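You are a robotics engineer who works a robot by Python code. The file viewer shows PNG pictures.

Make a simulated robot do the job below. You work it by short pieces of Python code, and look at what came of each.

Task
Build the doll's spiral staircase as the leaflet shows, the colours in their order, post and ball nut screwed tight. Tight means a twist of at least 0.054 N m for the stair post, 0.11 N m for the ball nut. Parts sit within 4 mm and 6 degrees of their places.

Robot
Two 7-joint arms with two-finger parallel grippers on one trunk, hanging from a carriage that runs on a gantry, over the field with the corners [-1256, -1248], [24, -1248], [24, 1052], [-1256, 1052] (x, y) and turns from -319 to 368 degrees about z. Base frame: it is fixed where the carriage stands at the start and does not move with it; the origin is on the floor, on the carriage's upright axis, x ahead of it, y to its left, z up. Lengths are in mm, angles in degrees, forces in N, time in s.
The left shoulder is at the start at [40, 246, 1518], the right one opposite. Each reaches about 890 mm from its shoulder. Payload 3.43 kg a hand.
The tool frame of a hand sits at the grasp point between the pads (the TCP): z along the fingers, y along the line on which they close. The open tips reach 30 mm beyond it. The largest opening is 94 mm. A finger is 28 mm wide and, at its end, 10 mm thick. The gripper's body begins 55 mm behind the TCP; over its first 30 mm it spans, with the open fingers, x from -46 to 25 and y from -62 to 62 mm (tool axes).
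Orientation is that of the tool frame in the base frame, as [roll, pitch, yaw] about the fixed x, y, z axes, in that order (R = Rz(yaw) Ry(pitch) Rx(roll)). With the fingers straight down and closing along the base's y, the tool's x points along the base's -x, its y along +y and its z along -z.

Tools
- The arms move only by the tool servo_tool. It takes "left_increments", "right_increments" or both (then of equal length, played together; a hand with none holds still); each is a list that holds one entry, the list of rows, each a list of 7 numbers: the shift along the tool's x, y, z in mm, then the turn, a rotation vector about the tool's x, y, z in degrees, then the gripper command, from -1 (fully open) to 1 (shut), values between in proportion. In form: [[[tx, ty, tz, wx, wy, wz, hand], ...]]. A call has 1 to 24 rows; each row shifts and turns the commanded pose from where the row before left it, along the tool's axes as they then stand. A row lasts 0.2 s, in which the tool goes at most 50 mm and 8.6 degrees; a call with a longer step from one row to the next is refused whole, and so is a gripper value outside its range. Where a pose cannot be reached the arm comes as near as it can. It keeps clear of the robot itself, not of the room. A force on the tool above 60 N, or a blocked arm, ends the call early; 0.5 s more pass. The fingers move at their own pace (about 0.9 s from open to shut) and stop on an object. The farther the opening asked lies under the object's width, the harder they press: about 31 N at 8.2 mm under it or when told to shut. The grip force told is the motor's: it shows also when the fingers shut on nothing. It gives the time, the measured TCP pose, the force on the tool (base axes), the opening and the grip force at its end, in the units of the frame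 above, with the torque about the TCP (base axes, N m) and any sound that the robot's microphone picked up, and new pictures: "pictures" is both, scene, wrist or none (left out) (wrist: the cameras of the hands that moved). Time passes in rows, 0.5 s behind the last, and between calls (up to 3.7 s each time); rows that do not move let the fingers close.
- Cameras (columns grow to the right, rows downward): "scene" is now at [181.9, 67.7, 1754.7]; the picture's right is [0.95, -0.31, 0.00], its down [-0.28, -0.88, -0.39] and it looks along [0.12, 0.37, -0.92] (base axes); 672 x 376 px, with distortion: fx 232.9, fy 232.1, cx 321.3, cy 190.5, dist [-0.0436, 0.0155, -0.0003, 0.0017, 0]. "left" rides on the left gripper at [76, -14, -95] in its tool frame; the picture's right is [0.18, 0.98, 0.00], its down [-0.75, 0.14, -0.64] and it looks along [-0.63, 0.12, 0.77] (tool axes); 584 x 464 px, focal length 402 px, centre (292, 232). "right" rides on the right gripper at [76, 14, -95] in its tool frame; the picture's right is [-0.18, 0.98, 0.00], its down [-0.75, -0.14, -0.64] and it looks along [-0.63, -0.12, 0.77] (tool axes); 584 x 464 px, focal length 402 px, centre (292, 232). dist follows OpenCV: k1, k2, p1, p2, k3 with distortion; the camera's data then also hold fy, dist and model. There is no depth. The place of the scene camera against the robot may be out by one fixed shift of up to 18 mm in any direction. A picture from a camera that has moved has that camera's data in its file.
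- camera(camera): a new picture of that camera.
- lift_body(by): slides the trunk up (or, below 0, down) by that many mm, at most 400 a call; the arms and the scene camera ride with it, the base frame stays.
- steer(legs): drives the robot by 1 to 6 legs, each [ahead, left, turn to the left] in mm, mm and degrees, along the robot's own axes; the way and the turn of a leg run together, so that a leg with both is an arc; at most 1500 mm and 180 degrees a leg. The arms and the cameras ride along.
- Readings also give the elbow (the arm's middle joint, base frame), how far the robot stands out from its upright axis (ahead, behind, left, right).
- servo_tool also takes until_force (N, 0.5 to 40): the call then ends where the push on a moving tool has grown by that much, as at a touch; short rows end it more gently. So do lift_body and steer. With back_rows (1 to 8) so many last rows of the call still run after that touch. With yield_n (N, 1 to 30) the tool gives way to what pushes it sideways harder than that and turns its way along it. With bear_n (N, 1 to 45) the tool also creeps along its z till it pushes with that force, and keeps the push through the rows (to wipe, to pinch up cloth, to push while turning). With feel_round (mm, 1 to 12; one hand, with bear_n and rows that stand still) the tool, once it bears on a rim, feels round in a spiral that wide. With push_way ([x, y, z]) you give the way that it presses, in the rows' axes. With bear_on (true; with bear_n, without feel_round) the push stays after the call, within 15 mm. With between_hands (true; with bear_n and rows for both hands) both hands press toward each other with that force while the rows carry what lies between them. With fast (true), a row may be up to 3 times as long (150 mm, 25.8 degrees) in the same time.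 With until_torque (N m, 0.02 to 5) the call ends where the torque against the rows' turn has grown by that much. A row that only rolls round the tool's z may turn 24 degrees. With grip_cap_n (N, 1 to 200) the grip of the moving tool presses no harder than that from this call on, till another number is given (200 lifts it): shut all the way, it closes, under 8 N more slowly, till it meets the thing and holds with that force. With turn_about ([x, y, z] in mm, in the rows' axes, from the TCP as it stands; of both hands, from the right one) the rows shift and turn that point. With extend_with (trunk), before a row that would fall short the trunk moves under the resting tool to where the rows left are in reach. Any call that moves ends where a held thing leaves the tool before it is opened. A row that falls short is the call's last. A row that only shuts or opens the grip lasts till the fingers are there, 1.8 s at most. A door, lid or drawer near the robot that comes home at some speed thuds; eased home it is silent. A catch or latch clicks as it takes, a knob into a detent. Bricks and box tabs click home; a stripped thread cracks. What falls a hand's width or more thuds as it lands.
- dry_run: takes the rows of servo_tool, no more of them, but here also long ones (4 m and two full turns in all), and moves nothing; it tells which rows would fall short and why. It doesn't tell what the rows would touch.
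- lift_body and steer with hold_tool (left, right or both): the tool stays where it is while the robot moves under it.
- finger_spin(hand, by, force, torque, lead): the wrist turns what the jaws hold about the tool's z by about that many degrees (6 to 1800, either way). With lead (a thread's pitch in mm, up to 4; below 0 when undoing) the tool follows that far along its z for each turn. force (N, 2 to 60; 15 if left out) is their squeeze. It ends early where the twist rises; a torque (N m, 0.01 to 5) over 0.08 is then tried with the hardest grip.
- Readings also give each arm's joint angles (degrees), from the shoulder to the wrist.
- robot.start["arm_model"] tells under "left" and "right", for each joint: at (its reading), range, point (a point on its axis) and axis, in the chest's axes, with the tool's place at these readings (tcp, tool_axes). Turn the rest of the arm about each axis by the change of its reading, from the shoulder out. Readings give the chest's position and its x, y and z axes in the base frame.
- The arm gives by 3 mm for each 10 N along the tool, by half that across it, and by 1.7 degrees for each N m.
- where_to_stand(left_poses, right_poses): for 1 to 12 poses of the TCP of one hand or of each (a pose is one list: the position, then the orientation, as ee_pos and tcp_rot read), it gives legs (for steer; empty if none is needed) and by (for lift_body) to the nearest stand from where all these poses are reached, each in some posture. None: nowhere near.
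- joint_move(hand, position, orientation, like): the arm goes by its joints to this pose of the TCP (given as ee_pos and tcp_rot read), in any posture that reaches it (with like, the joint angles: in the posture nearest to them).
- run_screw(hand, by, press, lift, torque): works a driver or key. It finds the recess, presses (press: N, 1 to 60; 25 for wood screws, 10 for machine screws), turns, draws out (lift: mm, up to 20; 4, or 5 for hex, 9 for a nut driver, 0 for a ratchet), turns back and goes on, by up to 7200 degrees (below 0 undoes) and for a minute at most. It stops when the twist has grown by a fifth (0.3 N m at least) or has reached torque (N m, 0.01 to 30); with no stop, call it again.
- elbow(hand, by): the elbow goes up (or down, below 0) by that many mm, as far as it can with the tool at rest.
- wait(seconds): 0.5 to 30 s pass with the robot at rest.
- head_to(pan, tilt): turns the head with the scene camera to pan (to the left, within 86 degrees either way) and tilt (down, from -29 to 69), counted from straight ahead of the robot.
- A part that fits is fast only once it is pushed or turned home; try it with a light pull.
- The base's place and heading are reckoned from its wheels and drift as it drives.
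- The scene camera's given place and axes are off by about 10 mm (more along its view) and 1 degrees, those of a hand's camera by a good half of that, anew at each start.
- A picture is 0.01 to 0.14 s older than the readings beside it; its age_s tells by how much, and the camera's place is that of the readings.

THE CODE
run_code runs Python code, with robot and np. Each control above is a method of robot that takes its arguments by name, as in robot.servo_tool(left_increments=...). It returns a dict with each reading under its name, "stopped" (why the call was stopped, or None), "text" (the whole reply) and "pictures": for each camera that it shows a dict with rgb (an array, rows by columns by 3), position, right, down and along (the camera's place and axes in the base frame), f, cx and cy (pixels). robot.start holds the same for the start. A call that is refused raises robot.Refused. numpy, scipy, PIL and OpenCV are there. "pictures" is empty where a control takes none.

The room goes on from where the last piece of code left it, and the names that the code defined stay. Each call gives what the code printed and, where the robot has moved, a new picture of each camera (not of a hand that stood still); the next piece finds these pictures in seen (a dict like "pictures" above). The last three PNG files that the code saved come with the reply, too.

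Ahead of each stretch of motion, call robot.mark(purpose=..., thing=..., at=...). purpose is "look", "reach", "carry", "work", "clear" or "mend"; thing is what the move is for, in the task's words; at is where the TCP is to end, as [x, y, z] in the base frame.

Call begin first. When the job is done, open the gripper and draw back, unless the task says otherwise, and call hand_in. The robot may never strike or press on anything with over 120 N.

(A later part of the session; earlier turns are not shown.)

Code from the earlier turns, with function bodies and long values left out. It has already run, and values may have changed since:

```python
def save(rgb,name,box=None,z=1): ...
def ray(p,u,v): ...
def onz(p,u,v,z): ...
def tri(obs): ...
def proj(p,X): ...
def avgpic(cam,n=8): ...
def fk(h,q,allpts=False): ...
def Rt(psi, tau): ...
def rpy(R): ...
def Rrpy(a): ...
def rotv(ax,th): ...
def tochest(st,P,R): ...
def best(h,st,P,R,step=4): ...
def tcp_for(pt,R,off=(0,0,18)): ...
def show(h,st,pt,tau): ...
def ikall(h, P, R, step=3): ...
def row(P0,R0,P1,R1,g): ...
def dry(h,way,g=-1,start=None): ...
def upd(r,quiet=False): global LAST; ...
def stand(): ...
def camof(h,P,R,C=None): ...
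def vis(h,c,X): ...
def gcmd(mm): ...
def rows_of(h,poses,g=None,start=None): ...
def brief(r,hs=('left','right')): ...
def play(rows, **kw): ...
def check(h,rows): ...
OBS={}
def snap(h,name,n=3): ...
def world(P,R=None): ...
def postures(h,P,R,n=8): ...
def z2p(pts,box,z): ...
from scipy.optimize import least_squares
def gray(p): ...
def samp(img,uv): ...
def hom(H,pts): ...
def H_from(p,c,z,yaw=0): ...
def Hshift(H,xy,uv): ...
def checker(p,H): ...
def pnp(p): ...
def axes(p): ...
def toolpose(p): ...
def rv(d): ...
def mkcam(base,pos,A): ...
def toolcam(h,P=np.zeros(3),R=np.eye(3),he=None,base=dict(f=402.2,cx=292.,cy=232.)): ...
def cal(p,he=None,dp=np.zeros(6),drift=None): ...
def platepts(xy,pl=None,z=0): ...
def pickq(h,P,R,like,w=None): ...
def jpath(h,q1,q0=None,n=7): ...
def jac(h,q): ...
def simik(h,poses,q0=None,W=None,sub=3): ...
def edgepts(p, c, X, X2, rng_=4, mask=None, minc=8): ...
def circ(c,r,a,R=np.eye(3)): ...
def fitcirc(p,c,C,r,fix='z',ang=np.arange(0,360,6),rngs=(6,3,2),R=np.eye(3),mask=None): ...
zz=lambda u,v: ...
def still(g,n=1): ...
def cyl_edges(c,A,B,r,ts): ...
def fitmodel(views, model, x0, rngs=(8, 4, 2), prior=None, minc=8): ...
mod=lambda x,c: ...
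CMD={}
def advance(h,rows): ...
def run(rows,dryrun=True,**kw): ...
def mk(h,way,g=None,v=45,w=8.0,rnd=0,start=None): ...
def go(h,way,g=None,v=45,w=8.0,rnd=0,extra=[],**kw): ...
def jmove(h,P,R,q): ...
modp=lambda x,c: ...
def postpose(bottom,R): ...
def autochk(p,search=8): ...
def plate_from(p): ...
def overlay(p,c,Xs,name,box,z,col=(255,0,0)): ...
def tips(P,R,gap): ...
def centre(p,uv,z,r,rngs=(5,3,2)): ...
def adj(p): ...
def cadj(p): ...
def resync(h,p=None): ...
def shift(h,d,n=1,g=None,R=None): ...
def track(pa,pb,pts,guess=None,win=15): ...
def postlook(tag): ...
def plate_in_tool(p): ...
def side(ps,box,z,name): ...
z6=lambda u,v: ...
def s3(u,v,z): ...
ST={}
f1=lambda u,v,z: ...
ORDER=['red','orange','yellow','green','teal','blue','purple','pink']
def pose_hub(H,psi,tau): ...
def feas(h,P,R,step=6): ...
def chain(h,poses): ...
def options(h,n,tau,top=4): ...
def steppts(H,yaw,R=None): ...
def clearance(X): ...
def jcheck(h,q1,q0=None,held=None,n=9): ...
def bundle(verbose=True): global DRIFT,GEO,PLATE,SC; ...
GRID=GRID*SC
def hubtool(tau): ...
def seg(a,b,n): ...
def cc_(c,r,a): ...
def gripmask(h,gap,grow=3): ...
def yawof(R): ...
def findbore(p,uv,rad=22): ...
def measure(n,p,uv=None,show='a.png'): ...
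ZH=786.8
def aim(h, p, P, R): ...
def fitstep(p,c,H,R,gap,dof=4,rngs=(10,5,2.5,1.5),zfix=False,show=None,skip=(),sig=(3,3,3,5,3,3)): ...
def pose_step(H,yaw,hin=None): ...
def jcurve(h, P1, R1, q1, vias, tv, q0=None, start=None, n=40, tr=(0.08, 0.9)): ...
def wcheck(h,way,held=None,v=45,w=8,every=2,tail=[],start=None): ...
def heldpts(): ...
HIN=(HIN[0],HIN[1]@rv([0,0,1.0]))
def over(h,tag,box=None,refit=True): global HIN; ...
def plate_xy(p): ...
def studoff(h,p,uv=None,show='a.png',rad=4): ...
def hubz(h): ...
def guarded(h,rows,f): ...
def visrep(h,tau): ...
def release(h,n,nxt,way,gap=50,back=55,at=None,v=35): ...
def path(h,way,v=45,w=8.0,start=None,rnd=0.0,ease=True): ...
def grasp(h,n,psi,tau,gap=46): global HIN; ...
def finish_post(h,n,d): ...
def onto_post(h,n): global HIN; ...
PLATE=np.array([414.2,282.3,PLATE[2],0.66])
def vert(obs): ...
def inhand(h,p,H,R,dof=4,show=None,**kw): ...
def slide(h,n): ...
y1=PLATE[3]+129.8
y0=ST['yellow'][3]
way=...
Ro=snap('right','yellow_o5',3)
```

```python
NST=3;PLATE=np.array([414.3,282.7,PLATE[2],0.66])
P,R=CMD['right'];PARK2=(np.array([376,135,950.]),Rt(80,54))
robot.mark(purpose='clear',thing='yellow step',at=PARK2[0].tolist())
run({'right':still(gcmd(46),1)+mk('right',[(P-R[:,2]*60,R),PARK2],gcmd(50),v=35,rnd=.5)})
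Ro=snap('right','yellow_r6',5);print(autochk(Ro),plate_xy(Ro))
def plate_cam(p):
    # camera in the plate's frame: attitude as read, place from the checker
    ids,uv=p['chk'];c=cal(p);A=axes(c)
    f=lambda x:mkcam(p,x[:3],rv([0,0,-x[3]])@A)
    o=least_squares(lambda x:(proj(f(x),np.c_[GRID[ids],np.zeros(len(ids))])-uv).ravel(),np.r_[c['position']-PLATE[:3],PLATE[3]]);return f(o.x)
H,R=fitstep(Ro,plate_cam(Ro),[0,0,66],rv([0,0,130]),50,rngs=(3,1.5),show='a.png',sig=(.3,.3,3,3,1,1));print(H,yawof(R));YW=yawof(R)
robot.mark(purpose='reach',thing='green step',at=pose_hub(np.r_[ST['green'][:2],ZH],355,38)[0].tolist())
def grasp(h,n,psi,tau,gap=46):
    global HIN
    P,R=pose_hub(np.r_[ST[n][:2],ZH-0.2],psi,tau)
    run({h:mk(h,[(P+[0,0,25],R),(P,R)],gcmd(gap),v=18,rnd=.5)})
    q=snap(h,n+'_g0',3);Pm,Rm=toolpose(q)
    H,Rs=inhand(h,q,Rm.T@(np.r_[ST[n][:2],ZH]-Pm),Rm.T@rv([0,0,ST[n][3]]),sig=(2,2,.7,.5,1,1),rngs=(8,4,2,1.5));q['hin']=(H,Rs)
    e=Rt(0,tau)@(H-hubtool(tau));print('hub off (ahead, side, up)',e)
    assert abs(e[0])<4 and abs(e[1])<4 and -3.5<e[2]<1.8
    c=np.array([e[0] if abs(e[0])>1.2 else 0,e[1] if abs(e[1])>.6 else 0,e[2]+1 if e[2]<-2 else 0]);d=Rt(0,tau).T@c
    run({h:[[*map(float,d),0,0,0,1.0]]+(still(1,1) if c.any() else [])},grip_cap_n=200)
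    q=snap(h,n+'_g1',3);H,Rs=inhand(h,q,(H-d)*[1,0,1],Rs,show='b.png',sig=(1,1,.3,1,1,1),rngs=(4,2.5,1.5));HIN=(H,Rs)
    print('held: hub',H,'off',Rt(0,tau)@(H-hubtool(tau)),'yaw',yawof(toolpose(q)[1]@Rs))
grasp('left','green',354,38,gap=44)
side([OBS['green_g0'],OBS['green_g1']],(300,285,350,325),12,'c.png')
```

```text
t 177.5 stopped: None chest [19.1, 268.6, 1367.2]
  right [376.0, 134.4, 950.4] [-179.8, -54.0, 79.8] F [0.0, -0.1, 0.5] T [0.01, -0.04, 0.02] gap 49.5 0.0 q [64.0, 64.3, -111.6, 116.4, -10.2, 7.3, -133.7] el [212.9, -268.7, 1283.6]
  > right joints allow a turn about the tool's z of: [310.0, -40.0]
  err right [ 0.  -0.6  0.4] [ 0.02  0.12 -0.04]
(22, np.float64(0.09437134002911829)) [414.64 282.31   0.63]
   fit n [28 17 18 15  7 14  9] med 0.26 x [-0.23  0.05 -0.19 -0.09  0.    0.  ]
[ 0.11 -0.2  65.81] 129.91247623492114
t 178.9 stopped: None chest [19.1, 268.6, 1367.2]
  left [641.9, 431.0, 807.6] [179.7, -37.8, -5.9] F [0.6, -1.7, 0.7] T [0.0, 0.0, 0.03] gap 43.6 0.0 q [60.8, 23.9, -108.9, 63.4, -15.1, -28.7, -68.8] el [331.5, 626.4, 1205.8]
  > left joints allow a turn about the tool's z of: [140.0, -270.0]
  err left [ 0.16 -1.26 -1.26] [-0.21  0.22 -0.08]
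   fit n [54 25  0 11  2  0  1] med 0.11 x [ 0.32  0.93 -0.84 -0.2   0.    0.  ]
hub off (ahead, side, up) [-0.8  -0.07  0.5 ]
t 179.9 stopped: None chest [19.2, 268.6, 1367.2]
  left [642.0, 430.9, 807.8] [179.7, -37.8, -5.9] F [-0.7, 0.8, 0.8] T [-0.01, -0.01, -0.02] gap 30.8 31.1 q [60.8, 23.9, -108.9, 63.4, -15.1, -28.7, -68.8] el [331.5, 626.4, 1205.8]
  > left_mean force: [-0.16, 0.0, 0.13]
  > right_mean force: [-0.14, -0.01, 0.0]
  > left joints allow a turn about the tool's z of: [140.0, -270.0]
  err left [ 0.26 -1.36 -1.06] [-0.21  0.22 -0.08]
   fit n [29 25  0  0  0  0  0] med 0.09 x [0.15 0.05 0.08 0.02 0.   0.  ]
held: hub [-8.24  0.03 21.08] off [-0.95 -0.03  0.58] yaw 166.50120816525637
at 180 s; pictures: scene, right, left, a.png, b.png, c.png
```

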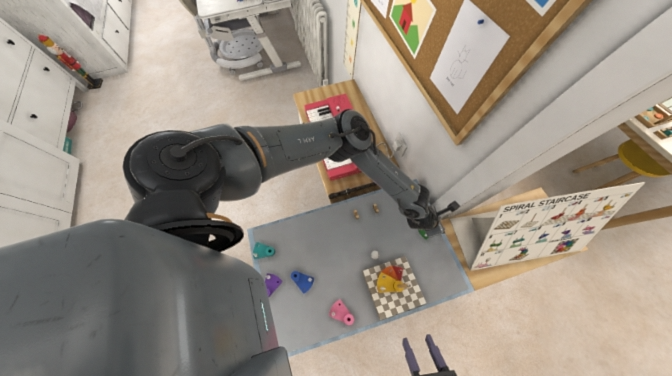

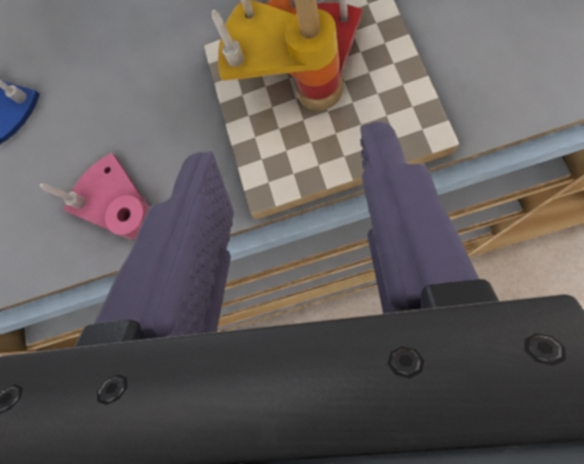

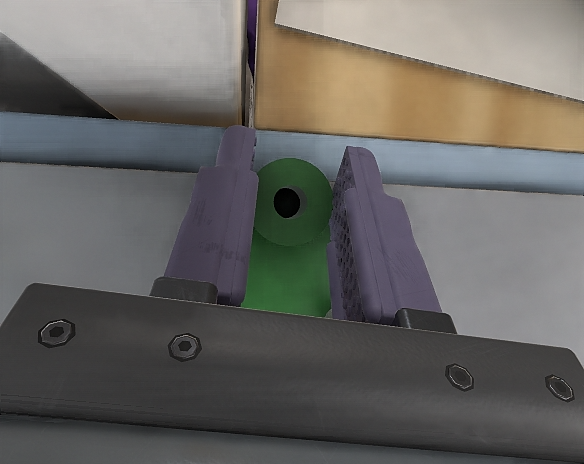

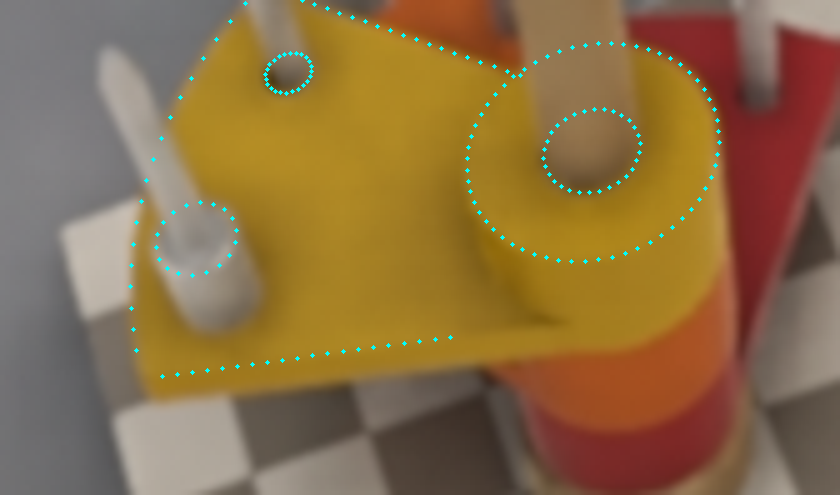

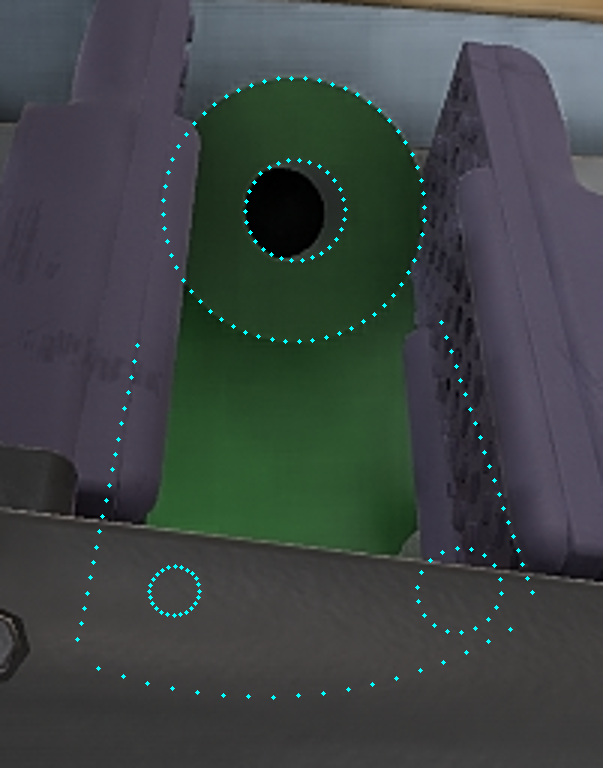

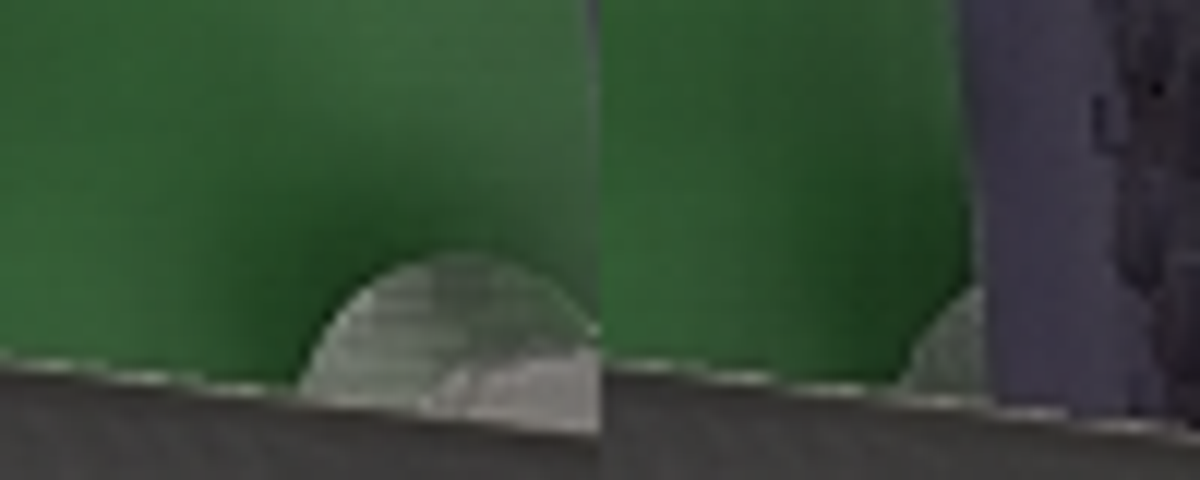

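```python
def finish_post(h,n,d):
    for i in range(3):
        if np.linalg.norm(d)<0.95: break
        run({h:shift(h,0.9*d+[0,0,-max(0,min(1.3,hubz(h)-170))],2)})
        p=snap(h,n+'_o2',4);d=studoff(h,p,show='b.png',rad=2.5)
    assert np.linalg.norm(d)<1.1
    r=guarded(h,shift(h,d+[0,0,-1])+shift(h,[0,0,-7],7),3)
    p=snap(h,n+'_o3',4);return r,studoff(h,p,show='c.png',rad=2.5)
def onto_post(h,n):
    global HIN
    p=snap(h,n+'_o1',4)
    H,R=inhand(h,p,*HIN,rngs=(2.5,1.5),sig=(1,1,.2,1,1,1),skip=(1,2));assert np.linalg.norm(H-HIN[0])<1.2;HIN=(H,R)
    d=studoff(h,p,show='a.png');assert np.linalg.norm(d)<3.8
    dz=hubz(h)-3-171.8
    run({h:shift(h,0.6*d+[0,0,-3])+shift(h,[0,0,-(dz-3)],2)+shift(h,[0,0,-2])+shift(h,[0,0,-1])})
    p=snap(h,n+'_o2',4);d=studoff(h,p,show='b.png',rad=3)
    return finish_post(h,n,d)
def slide(h,n):
    k=ORDER.index(n);seat=30+18*k;z=hubz(h);rows=[]
    if z>seat+34: rows+=shift(h,[0,0,-(z-seat-33)],int(np.ceil((z-seat-33)/12)));z=seat+33
    if z>seat+27: rows+=shift(h,[0,0,-(z-seat-26)],4);z=seat+26
    rows+=shift(h,[0,0,-(z-seat-3)],max(1,int((z-seat-3)/4.5)))+shift(h,[0,0,-7],6)
    r=guarded(h,rows,5)
    print('seat',seat);return r
y1=PLATE[3]+169.9;y0=ST['green'][3]
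way=[pose_step([640,431,840],y0),pose_step([530,365,955],y0+1),pose_step([440,300,985],y1),pose_step(PLATE[:3]+[0,0,197],y1),pose_step(PLATE[:3]+[0,0,188.5],y1)]
wcheck('left',way,heldpts(),tail=[pose_step(PLATE[:3]+[0,0,84],y1)])
```

```text
[638. 432. 831.] tilt 38 post,stair,pins,wall [149.  89. -25.  44.] [  63.   27. -108.   69.  -18.  -32.  -68.] 0
   [597. 410. 900.] tilt 38 post,stair,pins,wall [103.  73.  44.  85.] [  67.   33. -104.   89.  -28.  -43.  -61.] 0
   [541. 376. 959.] tilt 38 post,stair,pins,wall [ 62.  52. 103. 142.] [ 68.  35. -97. 104. -46. -53. -46.] 0
   [475. 331. 993.] tilt 38 post,stair,pins,wall [ 13.  75. 137. 999.] [ 64.  25. -88. 112. -79. -63. -15.] 0
   [ 417.  289. 1005.] tilt 38 post,stair,pins,wall [ 16.  87. 149. 999.] [  91.    2. -119.  118.  -81.  -47.   29.] 0
   [408. 283. 995.] tilt 38 post,stair,pins,wall [  6.  78. 139. 999.] [  90.   -0. -120.  117.  -82.  -48.   32.] 0
11 every row is in reach
at 180 s; pictures: scene
```

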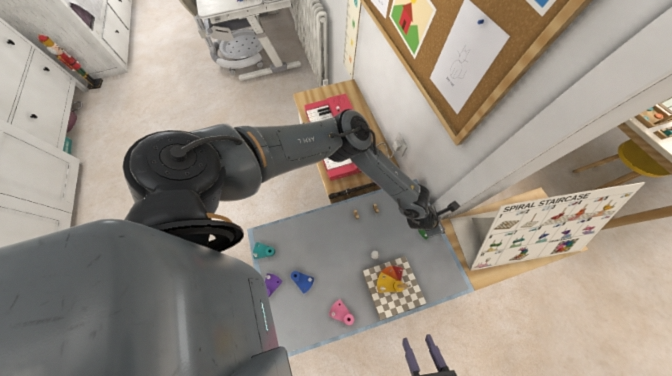

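```python
way=[pose_step([640,431,845],y0),pose_step([545,375,975],y0+1),pose_step([455,312,992],y1),pose_step(PLATE[:3]+[0,0,199],y1),pose_step(PLATE[:3]+[0,0,188.5],y1)]
robot.mark(purpose='carry',thing='green step',at=pose_step(PLATE[:3]+[0,0,84],y1)[0].tolist())
go('left',way,v=30,rnd=.6)
r,d=onto_post('left','green')
```

```text
t 183.6 stopped: None chest [18.1, 267.2, 1365.4]
  left [406.7, 285.9, 995.2] [179.3, -37.9, -1.7] F [-0.8, 0.0, 0.5] T [-0.02, -0.01, -0.01] gap 30.8 30.8 q [90.5, 0.3, -120.4, 117.6, -81.0, -47.5, 31.3] el [396.4, 489.5, 1350.2]
  > left joints allow a turn about the tool's z of: [210.0, -140.0]
  err left [-1.2   2.85  0.04] [-0.3  -0.08 -0.12]
   fit n [34  0  0  0  0  0  0] med 0.11 x [ 0.16 -0.01 -0.05 -0.03  0.    0.  ]
hub top at 188.4 stud in step [-0.6   2.45] score 373 -> move by [ 0.18 -2.52  0.01] post at [413.42 282.51 950.47] step rpy [  0.21   0.11 170.37]
t 185.0 stopped: None chest [20.1, 268.8, 1365.5]
  left [408.0, 283.2, 979.4] [179.2, -37.8, -1.8] F [0.0, -0.7, 0.4] T [0.0, 0.02, 0.03] gap 30.8 31.0 q [94.1, -4.5, -127.3, 116.1, -72.9, -45.8, 32.5] el [395.4, 468.3, 1374.2]
  > left joints allow a turn about the tool's z of: [210.0, -140.0]
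  err left [-0.    1.66  0.93] [-0.38  0.02 -0.29]
hub top at 172.6 stud in step [-0.9  0.8] score 435 -> move by [ 0.75 -0.94  0.  ] post at [415.03 281.65 950.46] step rpy [  0.31  -0.01 170.23]
t 185.5 stopped: None chest [20.1, 268.8, 1365.5]
  left [407.9, 283.8, 978.4] [179.3, -37.8, -1.8] F [-0.7, -0.5, 0.0] T [0.01, -0.03, -0.03] gap 30.8 30.6 q [94.0, -4.4, -127.4, 115.8, -72.6, -45.8, 32.1] el [392.8, 466.6, 1370.4]
  > left joints allow a turn about the tool's z of: [210.0, -140.0]
  err left [-0.78  3.11  1.23] [-0.3   0.02 -0.22]
hub top at 171.9 stud in step [0.4  0.75] score 488 -> move by [-0.52 -0.67  0.  ] post at [414.21 282.36 950.46] step rpy [  0.26  -0.02 170.32]
t 187.4 stopped: None chest [20.1, 269.0, 1365.5]
  left [408.0, 283.0, 971.0] [179.4, -37.8, -1.8] F [0.3, 3.0, 0.1] T [0.08, -0.02, -0.01] gap 30.8 30.6 q [92.9, -4.9, -128.0, 114.7, -72.2, -46.4, 31.6] el [394.2, 467.1, 1365.7]
  > left joints allow a turn about the tool's z of: [210.0, -140.0]
  err left [-0.16  2.98  1.83] [-0.22  0.01 -0.16]
hub top at 164.28420915053357
hub top at 163.9 stud in step [ 0.2 -0. ] score 572 -> move by [-0.2   0.03  0.  ] post at [414.62 282.48 950.46] step rpy [  0.18  -0.06 170.34]
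at 187 s; pictures: scene, left, a.png, b.png, c.png
```

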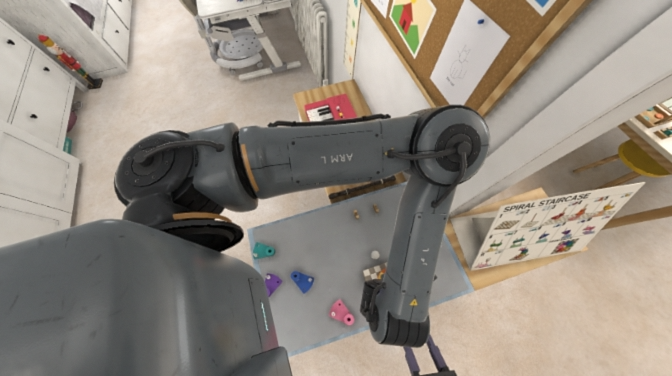

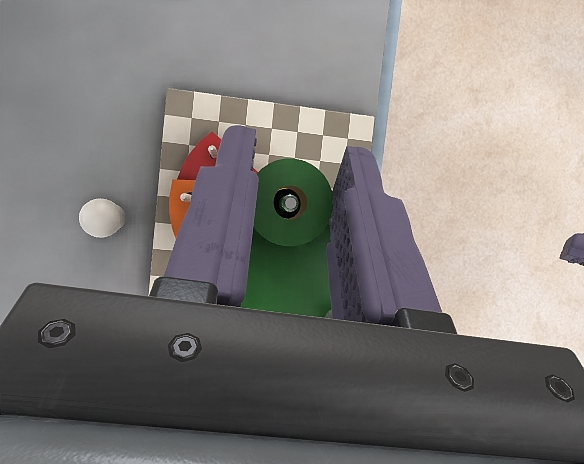

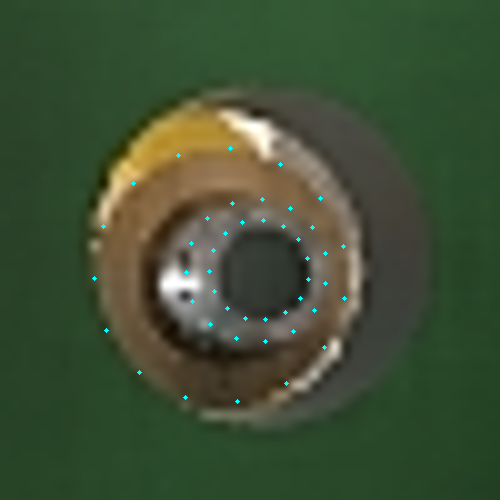

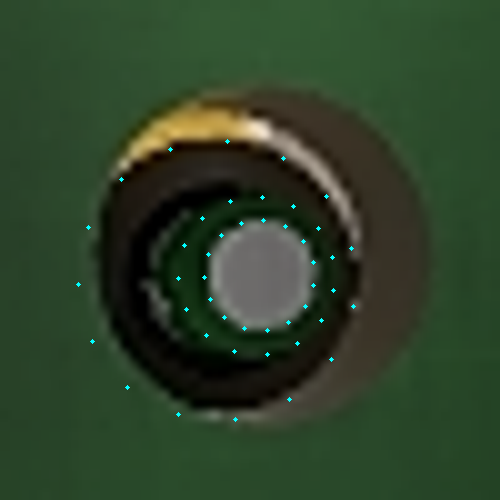

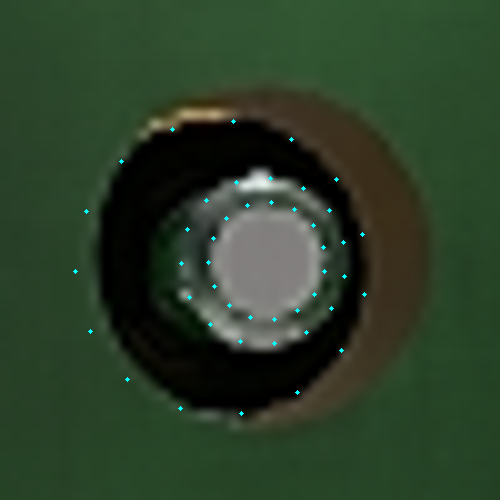

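```python
def slide(h,n,lat=(0,0)):
    k=ORDER.index(n);seat=30+18*k;z=hubz(h);rows=[]
    if np.any(lat): rows+=shift(h,[*lat,-2]);z-=2
    if z>seat+34: rows+=shift(h,[0,0,-(z-seat-33)],int(np.ceil((z-seat-33)/12)));z=seat+33
    if z>seat+27: rows+=shift(h,[0,0,-(z-seat-26)],4);z=seat+26
    rows+=shift(h,[0,0,-(z-seat-3)],max(1,int((z-seat-3)/4.5)))+shift(h,[0,0,-7],6)
    r=guarded(h,rows,5)
    print('seat',seat);return r
r=slide('left','green',(0,1.0))
Lo=snap('left','green_o5',3);print(autochk(Lo),plate_xy(Lo))
Ro=snap('right','green_r5',3);save(Ro['rgb'],'a.png',(160,0,460,230),4)
```

```text
t 192.7 stopped: stopped in row 19 (left hand): the force on the tool changed by as much as was asked; the commanded pose now lies on the row's line, as far along as the tool got chest [18.4, 268.9, 1367.8]
  left [408.0, 282.8, 890.5] [179.3, -37.8, -1.8] F [-1.1, -0.4, 0.5] T [0.02, 0.02, 0.0] gap 30.8 31.2 q [77.9, 0.3, -128.6, 103.4, -62.9, -57.4, 13.8] el [383.4, 493.6, 1274.5]
  > left joints allow a turn about the tool's z of: [200.0, -360.0]
  > stopped in row 19 (left hand): the force on the tool changed by as much as was asked; the commanded pose now lies on the row's line, as far along as the tool got
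  err left [-0.16  1.78  5.62] [-0.3   0.02 -0.22]
hub top at 83.78453625624627
seat 84
(7, np.float64(0.1361840294267399)) [413.94 282.02   0.69]
at 193 s; pictures: scene, left, a.png
```

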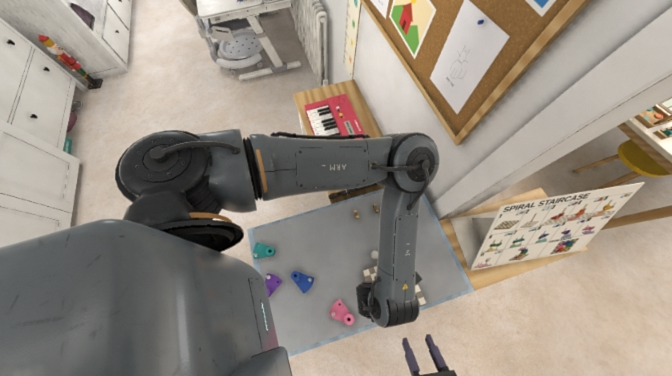

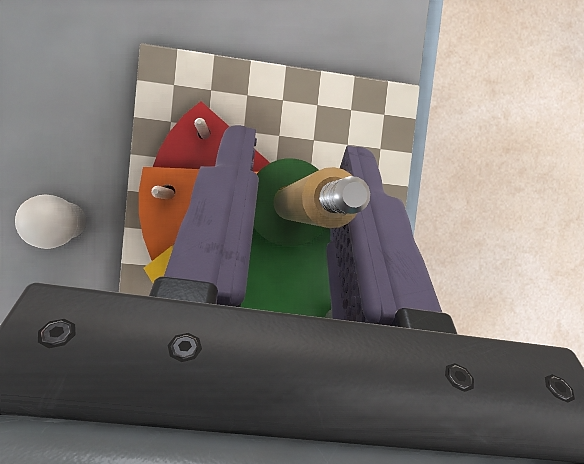

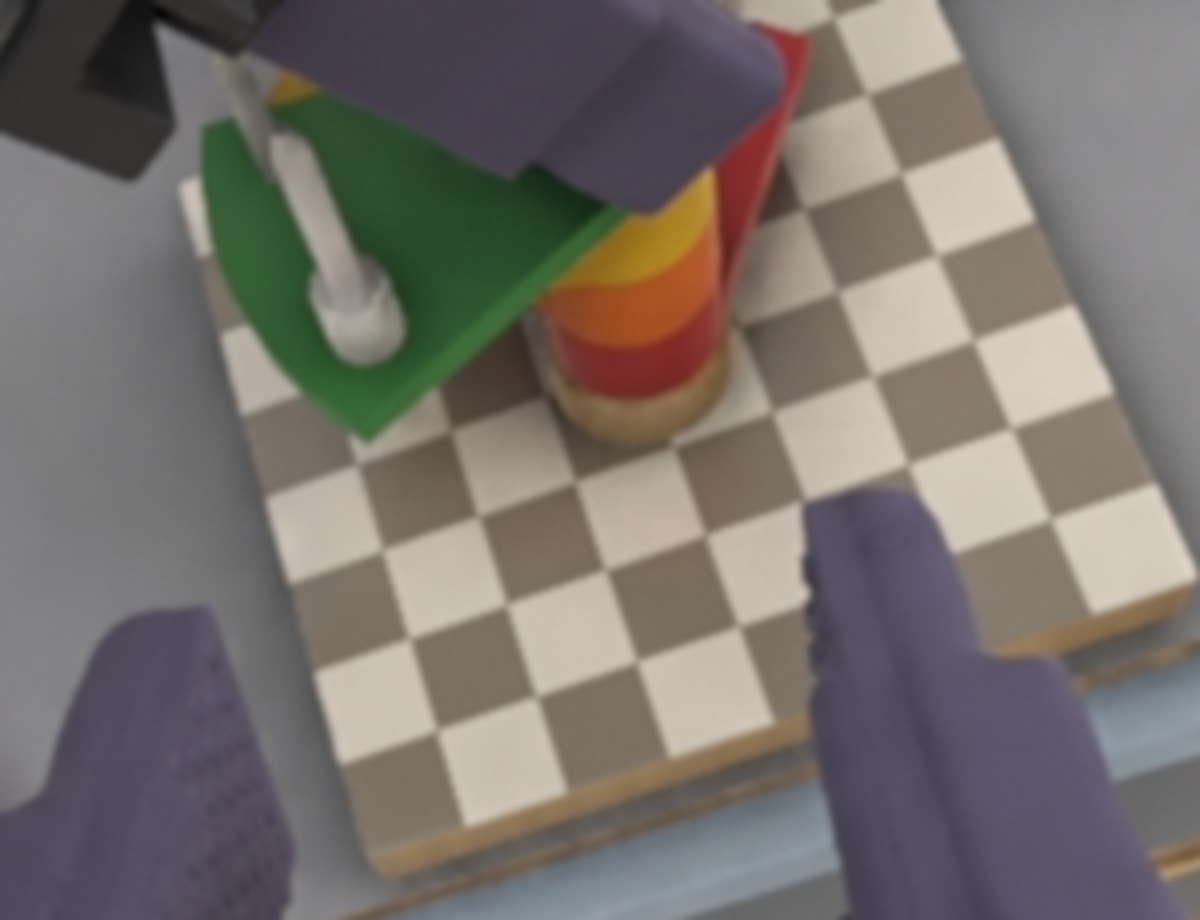

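```python
NST=4;PLATE=np.array([414.3,282.4,PLATE[2],0.67])
for tau in (38,27): options('right','teal',tau,7);options('left','teal',tau,7)
options('right','blue',38,12);options('right','purple',38,10)
```

```text
right teal tau 38 [ 42.14 521.32 785.8  139.54] rot 71
   cost 230 psi 80 -> 151 delta -79 m 11 [  11   -1 -111   85   14  -49 -159] [  99    8 -132   86  -33   47 -153] [  87    2 -136   73  -31   46 -159]
   cost 260 psi 90 -> 161 delta -69 m 5 [  17   -1 -110   86    0  -46 -153] [  98    3 -133   81  -40   52 -165] [  88   -4 -142   68  -30   52 -165]
   cost 266 psi 100 -> 171 delta -59 m 7 [-19  -2 -67  86  -6 -49 147] [  89    0 -117   67  -73   46  165] [  78   -8 -127   51  -68   48  159]
   cost 323 psi 70 -> 141 delta -89 m 7 [-15  -1 -88  82  31 -39 165] [  96   14 -127   90  -35   39 -147] [  85    9 -131   77  -32   38 -153]
left teal tau 38 [ 42.14 521.32 785.8  139.54] rot 71
   cost 231 psi 200 -> 271 delta 40 m 13 [  36   60 -106  113  -54  -12  153] [  70   41  -95  113  -43   -6 -117] [  60   37  -98  101  -35   -6 -129]
   cost 232 psi 210 -> 281 delta 50 m 13 [ 21  65 -89 113 -54 -12 153] [  63   42  -87  117  -45  -16 -111] [  57   39  -96  105  -32  -14 -123]
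   cost 233 psi 190 -> 261 delta 30 m 13 [  46   53 -118  113  -55  -13  153] [  77   38 -102  109  -42    4 -123] [  65   34 -102   97  -38    2 -135]
   cost 236 psi 220 -> 291 delta 60 m 13 [  0  67 -67 113 -53 -11 153] [  38   38  -59  119  -60  -31 -111] [  32   38  -67  107  -42  -29 -129]
   cost 236 psi 180 -> 251 delta 20 m 13 [  52   46 -127  113  -56  -13  153] [  83   34 -109  105  -40   14 -129] [  77   28 -118   93  -30   14 -135]
   cost 248 psi 230 -> 301 delta 70 m 13 [-21  65 -43 113 -53 -11 153] [  32   36  -54  121  -61  -41 -105] [  23   35  -59  109  -39  -39 -129]
   cost 248 psi 170 -> 241 delta 10 m 13 [  56   38 -133  113  -57  -14  153] [  89   29 -116  101  -38   22 -135] [  80   23 -122   89  -31   22 -141]
right teal tau 27 [ 42.14 521.32 785.8  139.54] rot 71
left teal tau 27 [ 42.14 521.32 785.8  139.54] rot 71
   cost 230 psi 200 -> 271 delta 40 m 13 [  36   62 -111  120  -46  -27  153] [  82   32 -105  112  -48   -7 -105] [  70   29 -107  101  -41  -11 -117]
   cost 230 psi 210 -> 281 delta 50 m 13 [ 19  67 -92 120 -45 -27 153] [ 71  34 -92 114 -57 -17 -99] [  65   31 -100  103  -43  -19 -111]
   cost 233 psi 190 -> 261 delta 30 m 13 [  47   55 -123  120  -47  -28  153] [  78   32  -98  109  -55   -3 -117] [  66   29 -100   97  -48   -7 -129]
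   cost 240 psi 180 -> 251 delta 20 m 13 [  53   48 -132  120  -48  -28  153] [  86   28 -109  106  -49    6 -123] [  72   26 -107   94  -47    1 -135]
   cost 241 psi 220 -> 291 delta 60 m 13 [ -5  68 -67 120 -45 -26 153] [ 74  34 -96 117 -54 -22 -87] [  68   31 -107  106  -38  -24  -99]
   cost 246 psi 250 -> 321 delta 90 m 7 [-45  65 -28 120 -33 -22 159] [ -4   1 -35 122  16 -92 159] [-12  -3 -27 111   6 -76 159]
   cost 259 psi 310 -> 21 delta 150 m 5 [  12   69 -124  119   44  -23 -159] [  27   16  -68  115   12 -110 -105] [ 24  17 -73 104  11 -96 -99]
right blue tau 38 [107.97 412.99 785.8  290.43] rot -40
   cost 109 psi 120 -> 80 delta 169 m 25 [  40    9 -112   96  -31  -23 -147] [  60   39  -83  115  -48  -17 -111] [  53   37  -88  105  -38  -18 -123]
   cost 109 psi 130 -> 90 delta 179 m 25 [  46    4 -116   93  -34  -15 -147] [  67   38  -91  111  -46   -7 -117] [  57   35  -90  102  -42   -9 -129]
   cost 112 psi 110 -> 70 delta 159 m 25 [  41   10 -117   99  -20  -29 -141] [ 68  39 -95 119 -39 -24 -99] [  61   37 -101  109  -28  -24 -111]
   cost 114 psi 140 -> 100 delta -170 m 19 [  47    1 -115   89  -41   -9 -153] [  74   35  -98  107  -45    3 -123] [  71   31 -108   98  -34    3 -129]
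   cost 119 psi 100 -> 60 delta 149 m 23 [  37   13 -116  101  -13  -35 -141] [ 59  38 -87 121 -44 -35 -93] [  48   37  -87  111  -31  -35 -111]
   cost 120 psi 150 -> 110 delta -160 m 17 [  54   -6 -123   85  -39    0 -153] [  81   32 -105  103  -43   12 -129] [  75   27 -112   94  -35   12 -135]
   cost 130 psi 90 -> 50 delta 139 m 22 [  34   14 -118  102   -2  -41 -141] [ 62  36 -92 122 -43 -44 -81] [ 55  35 -99 113 -23 -43 -99]
   cost 134 psi 60 -> 20 delta 109 m 19 [  24    9 -125   98   38  -56 -147] [  21   25  -70  123   22  -83 -147] [  19   26  -74  113   20  -71 -141]
   cost 142 psi 50 -> 10 delta 99 m 13 [  23    4 -130   94   52  -61 -147] [  39   23  -92  120   45  -91 -141] [  30   24  -89  110   36  -78 -135]
   cost 147 psi 80 -> 40 delta 129 m 7 [-35   5 -49 102  -2 -44 141] [-14  -4 -30 124   6 -77 159] [-17  -3 -25 114  -4 -64 165]
   cost 148 psi 70 -> 30 delta 119 m 13 [-33   8 -57 101  11 -38 147] [ -1   7 -51 123  47 -76 153] [-15   0 -36 114  22 -61 159]
   cost 240 psi 40 -> 0 delta 89 m 18 [-38   0 -62  93  38 -22 153] [ 33  22 -77 119  -3 -97 -99] [ 38  23 -89 109  -4 -87 -87]
right purple tau 38 [ -3.23 388.56 785.8   25.76] rot -95
   cost 126 psi 100 -> 4 delta 54 m 19 [  28   13 -128  104    6  -44 -153] [  40   23  -90  120   30  -94 -123] [  37   24  -93  112   26  -86 -117]
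   cost 127 psi 110 -> 14 delta 64 m 19 [  30   13 -123  104   -7  -40 -153] [  29   26  -78  122   22  -87 -135] [  28   27  -83  115   21  -78 -129]
   cost 140 psi 150 -> 54 delta 104 m 19 [  44   -3 -124   94  -39  -16 -153] [ 61  37 -89 122 -43 -40 -87] [ 58  37 -98 115 -27 -39 -99]
   cost 141 psi 140 -> 44 delta 94 m 19 [  39    3 -120   98  -35  -24 -153] [ 61  35 -90 123 -46 -49 -75] [ 54  35 -95 116 -27 -49 -93]
   cost 141 psi 120 -> 24 delta 74 m 19 [  32   11 -120  103  -19  -35 -153] [  12   23  -58  124    6  -80 -147] [  15   26  -66  116    8  -70 -141]
   cost 147 psi 130 -> 34 delta 84 m 21 [  40    4 -126  101  -24  -28 -147] [  72   28 -102  123  -50  -54  -51] [  68   28 -111  116  -27  -55  -69]
   cost 148 psi 160 -> 64 delta 114 m 13 [  44   -7 -122   90  -46  -11 -159] [ 55  39 -82 119 -47 -32 -99] [  50   38  -86  112  -35  -32 -111]
   cost 152 psi 90 -> 354 delta 44 m 13 [  27   11 -133  104   21  -48 -153] [  45   20  -94  117   29 -102 -111] [  41   20  -96  110   25  -93 -105]
   cost 203 psi 80 -> 344 delta 34 m 7 [  21   11 -133  101   36  -50 -159] [  44   17  -92  114   23 -108  -99] [  41   17  -94  107   19 -100  -93]
at 193 s; pictures: none, as the robot has not moved
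```

```python
for n,psi in (('teal',80),('teal',85),('purple',110),('purple',130),('purple',145),('blue',130),('blue',160)):
    Hh=np.r_[ST[n][:2],ZH]
    print(n,psi,dry('right',[(np.array([230,150,900.]),Rt(85,42)),pose_hub(Hh+[0,0,55],psi,38),pose_hub(Hh,psi,38)],0,CMD['right'])['text'])
```

```text
teal 80 every row is in reach
teal 85 every row is in reach
purple 110 every row is in reach
purple 130 every row is in reach
purple 145 every row is in reach
blue 130 right hand would fall short: row 2, 3 (row 2: the arm would meet the other arm; short by 36.0 mm and 6.0 degrees; another posture of the arm reaches the last pose; with extend_with the robot looks for a place from which the rows are in reach)
blue 160 right hand would fall short: row 2, 3 (row 2: the arm would meet the other arm; short by 101.0 mm and 26.0 degrees; the last pose is in reach with the trunk moved by -200.0 mm; with extend_with the robot looks for a place from which the rows are in reach)
at 193 s; pictures: scene
```

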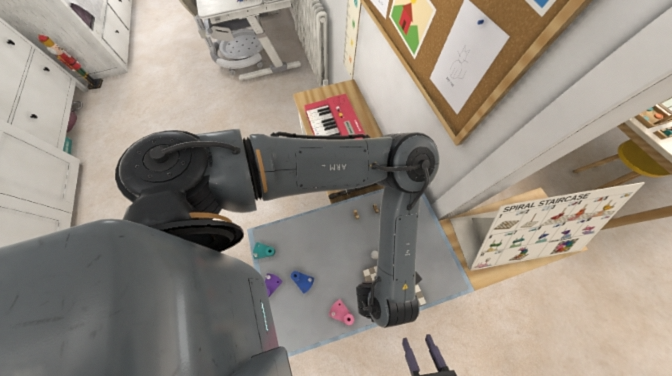

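```python
P,R=CMD['left'];WAIT=(np.array([400,560,935.]),Rt(335,15))
wl=[(P-R[:,2]*76,R),(np.array([365,380,958.]),Rt(350,32)),WAIT]
wcheck('left',wl,v=30)
Hh=np.r_[ST['teal'][:2],ZH];wr=[(np.array([240,190,915.]),Rt(80,46)),pose_hub(Hh+[0,0,60],80,38)]
wcheck('right',wr,v=35,every=3)
```

```text
[399. 281. 901.] tilt 38 post,stair,pins,wall [  2.   0.  52. 999.] [  77.   -0. -126.  105.  -69.  -58.   18.] 0
   [365. 283. 946.] tilt 38 post,stair,pins,wall [ 15.  18.  97. 999.] [  85.   -8. -128.  115.  -83.  -52.   42.] 0
   [363. 335. 954.] tilt 35 post,stair,pins,wall [ 24.  26. 105. 381.] [  89.    3. -131.  124.  -72.  -55.   29.] 0
   [367. 391. 957.] tilt 31 post,stair,pins,wall [ 67.  36. 107. 314.] [  96.   18. -139.  130.  -48.  -54.   -0.] 0
   [378. 446. 950.] tilt 26 post,stair,pins,wall [118.  66. 100. 289.] [ 100.   33. -146.  130.  -30.  -46.  -30.] 0
   [389. 502. 942.] tilt 20 post,stair,pins,wall [167. 114.  93. 266.] [ 101.   47. -146.  127.  -29.  -34.  -50.] 0
   [398. 548. 937.] tilt 16 post,stair,pins,wall [207. 158.  87. 248.] [ 103.   54. -146.  123.  -32.  -25.  -61.] 0
   [400. 560. 935.] tilt 15 post,stair,pins,wall [218. 170.  86. 243.] [ 103.   56. -146.  121.  -32.  -22.  -64.] 0
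15 every row is in reach
   [299. 166. 930.] tilt 49 post,stair,pins,wall [111.  57.  83. 999.] [  60.   63. -117.  125.   -6.   -7. -138.] 0
   [221. 222. 911.] tilt 45 post,stair,pins,wall [150.  90.  63. 999.] [  51.   53. -120.  129.    2.  -26. -143.] 0
   [167. 308. 898.] tilt 43 post,stair,pins,wall [184. 137.  50. 999.] [  42.   36. -119.  126.    7.  -42. -144.] 0
   [114. 395. 886.] tilt 41 post,stair,pins,wall [248. 188.  37. 560.] [  33.   18. -118.  116.   10.  -53. -145.] 0
   [ 60. 482. 874.] tilt 39 post,stair,pins,wall [317. 259.  25. 596.] [  25.    2. -117.  102.   10.  -59. -144.] 0
   [ 41. 514. 869.] tilt 38 post,stair,pins,wall [346. 287.  20. 616.] [  22.   -3. -117.   96.    9.  -60. -144.] 0
18 every row is in reach
at 193 s; pictures: scene
```

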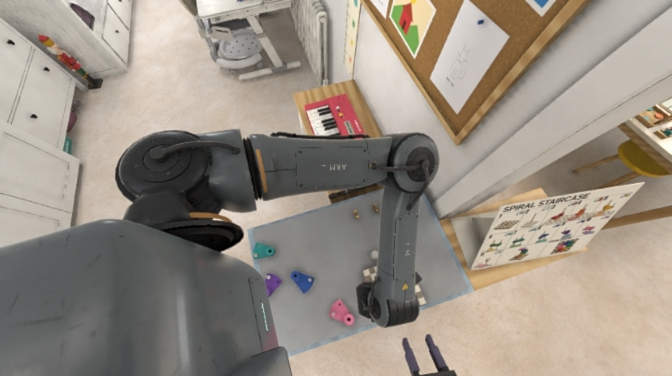

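```python
robot.mark(purpose='clear',thing='green step',at=WAIT[0].tolist())
run({'left':still(gcmd(45),1)+mk('left',wl,gcmd(48),v=30,rnd=.5)})
Ro=snap('right','green_r6',5);print(autochk(Ro),plate_xy(Ro))
H,R=fitstep(Ro,plate_cam(Ro),[0,0,84],rv([0,0,170]),50,rngs=(3,1.5),show='b.png',sig=(.3,.3,3,3,1,1));print(H,yawof(R));YW=yawof(R)
robot.mark(purpose='reach',thing='teal step',at=pose_hub(Hh,80,38)[0].tolist())
go('right',wr,gcmd(50),v=38,rnd=1.5)
Rp_=snap('right','teal_p',5);measure('teal',Rp_)
```

```text
t 196.8 stopped: None chest [19.7, 268.6, 1367.3]
  left [403.0, 562.0, 934.2] [179.9, -14.9, -25.1] F [-0.3, -1.1, -1.0] T [-0.01, 0.0, 0.0] gap 49.0 0.1 q [86.1, 64.4, -122.8, 119.8, -43.3, -24.1, -70.5] el [221.2, 809.3, 1341.3]
  > left joints allow a turn about the tool's z of: [100.0, -240.0]
  err left [ 3.   2.  -0.8] [-0.05  0.13 -0.13]
(19, np.float64(0.13080353135654732)) [414.53 282.74   0.64]
   fit n [24 17  3 17  0  8  7] med 0.25 x [ 0.06 -0.05 -0.77  0.37  0.    0.  ]
[-0.05  0.06 83.23] 170.3746092875981
t 200.7 stopped: None chest [18.4, 267.0, 1368.3]
  right [42.1, 516.8, 869.0] [-179.7, -38.0, 79.5] F [0.1, -0.3, 0.5] T [-0.02, 0.0, 0.02] gap 49.5 0.0 q [22.1, -3.8, -116.6, 95.6, 8.6, -59.7, -143.5] el [172.8, 73.5, 1050.1]
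  > right joints allow a turn about the tool's z of: [160.0, -70.0]
  err right [ 1.25  2.8  -0.06] [ 0.04  0.23 -0.32]
   fit n [60 10  3 18 13  0  0] med 0.12 x [ 0.31  0.04  0.   -0.77  0.    0.  ]
   fit n [60 10  3 18 13  0  0] med 0.11 x [-0.04 -0.    0.38  0.    0.    0.  ]
teal was [ 42.14 521.32 785.8  139.54] now [ 41.23 522.77 786.8 ] 138.7771084679978 free z [ 41.26 522.75 787.18]
at 201 s; pictures: scene, right, left, b.png, a.png
```

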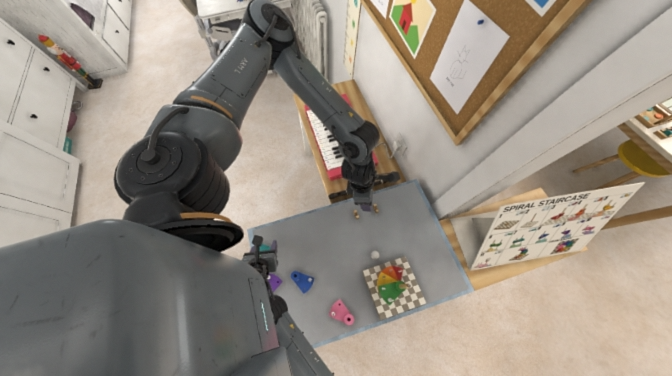

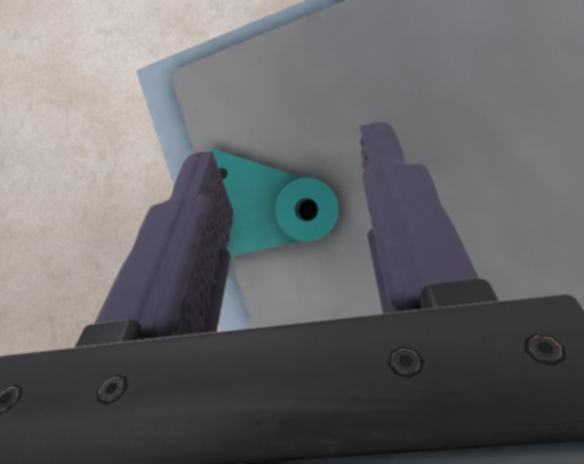

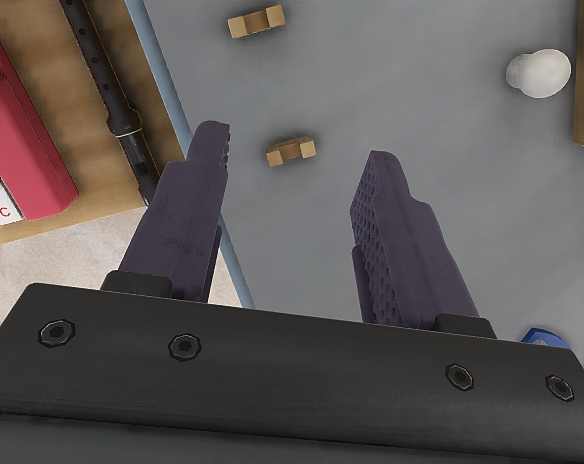

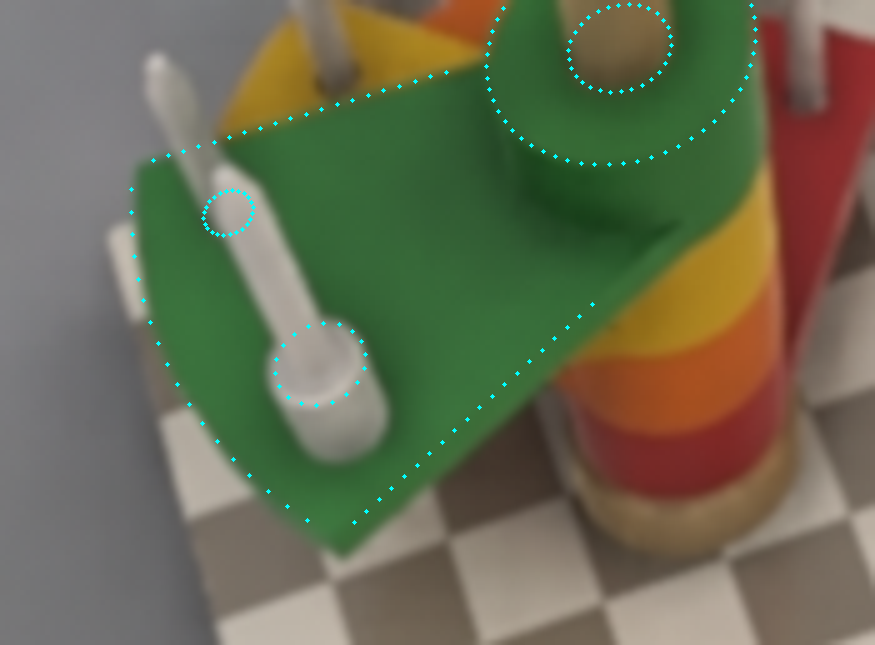

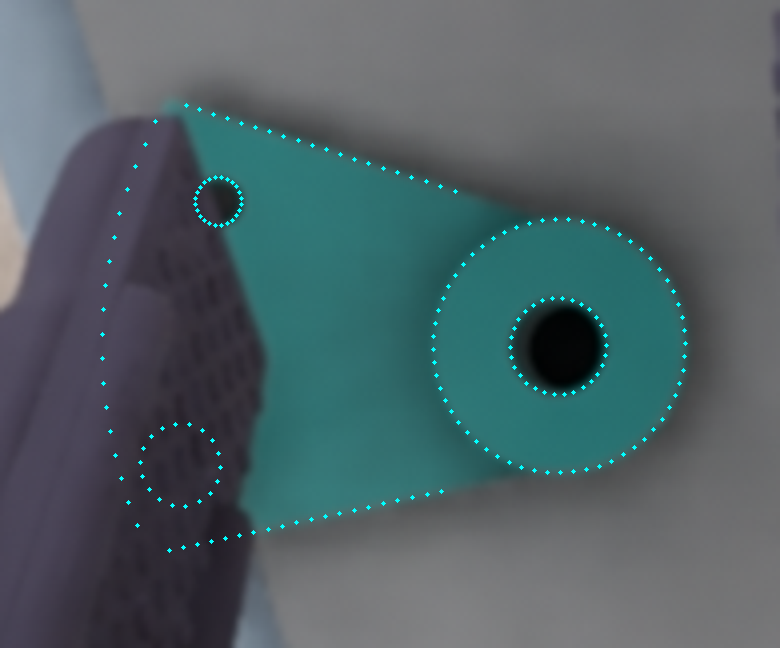

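```python
grasp('right','teal',79,38,gap=45)
y1=PLATE[3]+210.2;y0=ST['teal'][3]
way=[pose_step([41,522,842],y0),pose_step([230,410,940],y0+25),pose_step([370,310,988],y1-14),pose_step(PLATE[:3]+[0,0,199],y1),pose_step(PLATE[:3]+[0,0,188.5],y1)]
wcheck('right',way,heldpts(),v=36,tail=[pose_step(PLATE[:3]+[0,0,102],y1)])
```

```text
t 202.1 stopped: None chest [18.3, 267.0, 1368.3]
  right [39.4, 515.6, 809.3] [-179.7, -38.1, 78.9] F [-0.4, 0.6, -0.3] T [-0.01, 0.0, -0.02] gap 44.5 0.1 q [20.7, -5.6, -120.2, 84.5, 10.9, -51.1, -141.4] el [160.2, 81.9, 1048.6]
  > right joints allow a turn about the tool's z of: [150.0, -30.0]
  err right [-0.41  0.13  0.44] [0.14 0.21 0.08]
   fit n [51 21 14 20  4  3  0] med 0.27 x [-0.15  1.    0.   -0.17  0.    0.  ]
hub off (ahead, side, up) [-2.    0.29 -0.69]
t 203.1 stopped: None chest [18.4, 267.0, 1368.3]
  right [38.9, 514.5, 810.7] [-179.7, -38.1, 78.6] F [0.1, 0.4, -0.1] T [-0.02, -0.01, -0.01] gap 30.7 31.1 q [20.8, -5.4, -120.5, 84.9, 11.6, -51.3, -141.4] el [166.2, 82.0, 1050.5]
  > right joints allow a turn about the tool's z of: [160.0, -40.0]
  err right [-0.53  0.99  1.84] [ 0.14  0.21 -0.22]
   fit n [29 25 15 17  0  2  1] med 0.28 x [0.42 0.15 0.   0.22 0.   0.  ]
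held: hub [-8.2  -0.43 22.72] off [ 0.08  0.43 -0.69] yaw 138.45327006105666
   [ 40. 514. 862.] tilt 38 post,stair,pins,wall [348. 289.   5. 617.] [  22.   -4. -118.   94.   10.  -59. -142.] 0
   [ 94. 483. 892.] tilt 38 post,stair,pins,wall [277. 222.  35. 560.] [  24.    5. -103.  105.  -12.  -57. -142.] 0
   [150. 451. 921.] tilt 38 post,stair,pins,wall [205. 162.  64. 500.] [  24.   11.  -87.  111.  -40.  -52. -135.] 0
   [206. 418. 949.] tilt 38 post,stair,pins,wall [141. 113.  93. 445.] [  31.   14.  -78.  113.  -59.  -41. -128.] 0
   [262. 382. 973.] tilt 38 post,stair,pins,wall [ 91.  95. 116. 421.] [  39.   17.  -72.  110.  -70.  -25. -131.] 0
   [319. 344. 992.] tilt 38 post,stair,pins,wall [ 64.  70. 135. 999.] [  48.   18.  -68.  102.  -78.   -9. -143.] 0
   [ 375.  306. 1011.] tilt 38 post,stair,pins,wall [ 41.  75. 154. 999.] [  61.   18.  -74.   91.  -82.    8. -159.] 0
   [ 417.  281. 1007.] tilt 38 post,stair,pins,wall [ 16.  71. 150. 999.] [  84.   13. -106.   81.  -66.   35. -170.] 0
   [421. 279. 996.] tilt 38 post,stair,pins,wall [  5.  60. 139. 999.] [  86.   12. -111.   79.  -62.   38. -171.] 0
18 every row is in reach
at 203 s; pictures: scene, right, b.png
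```

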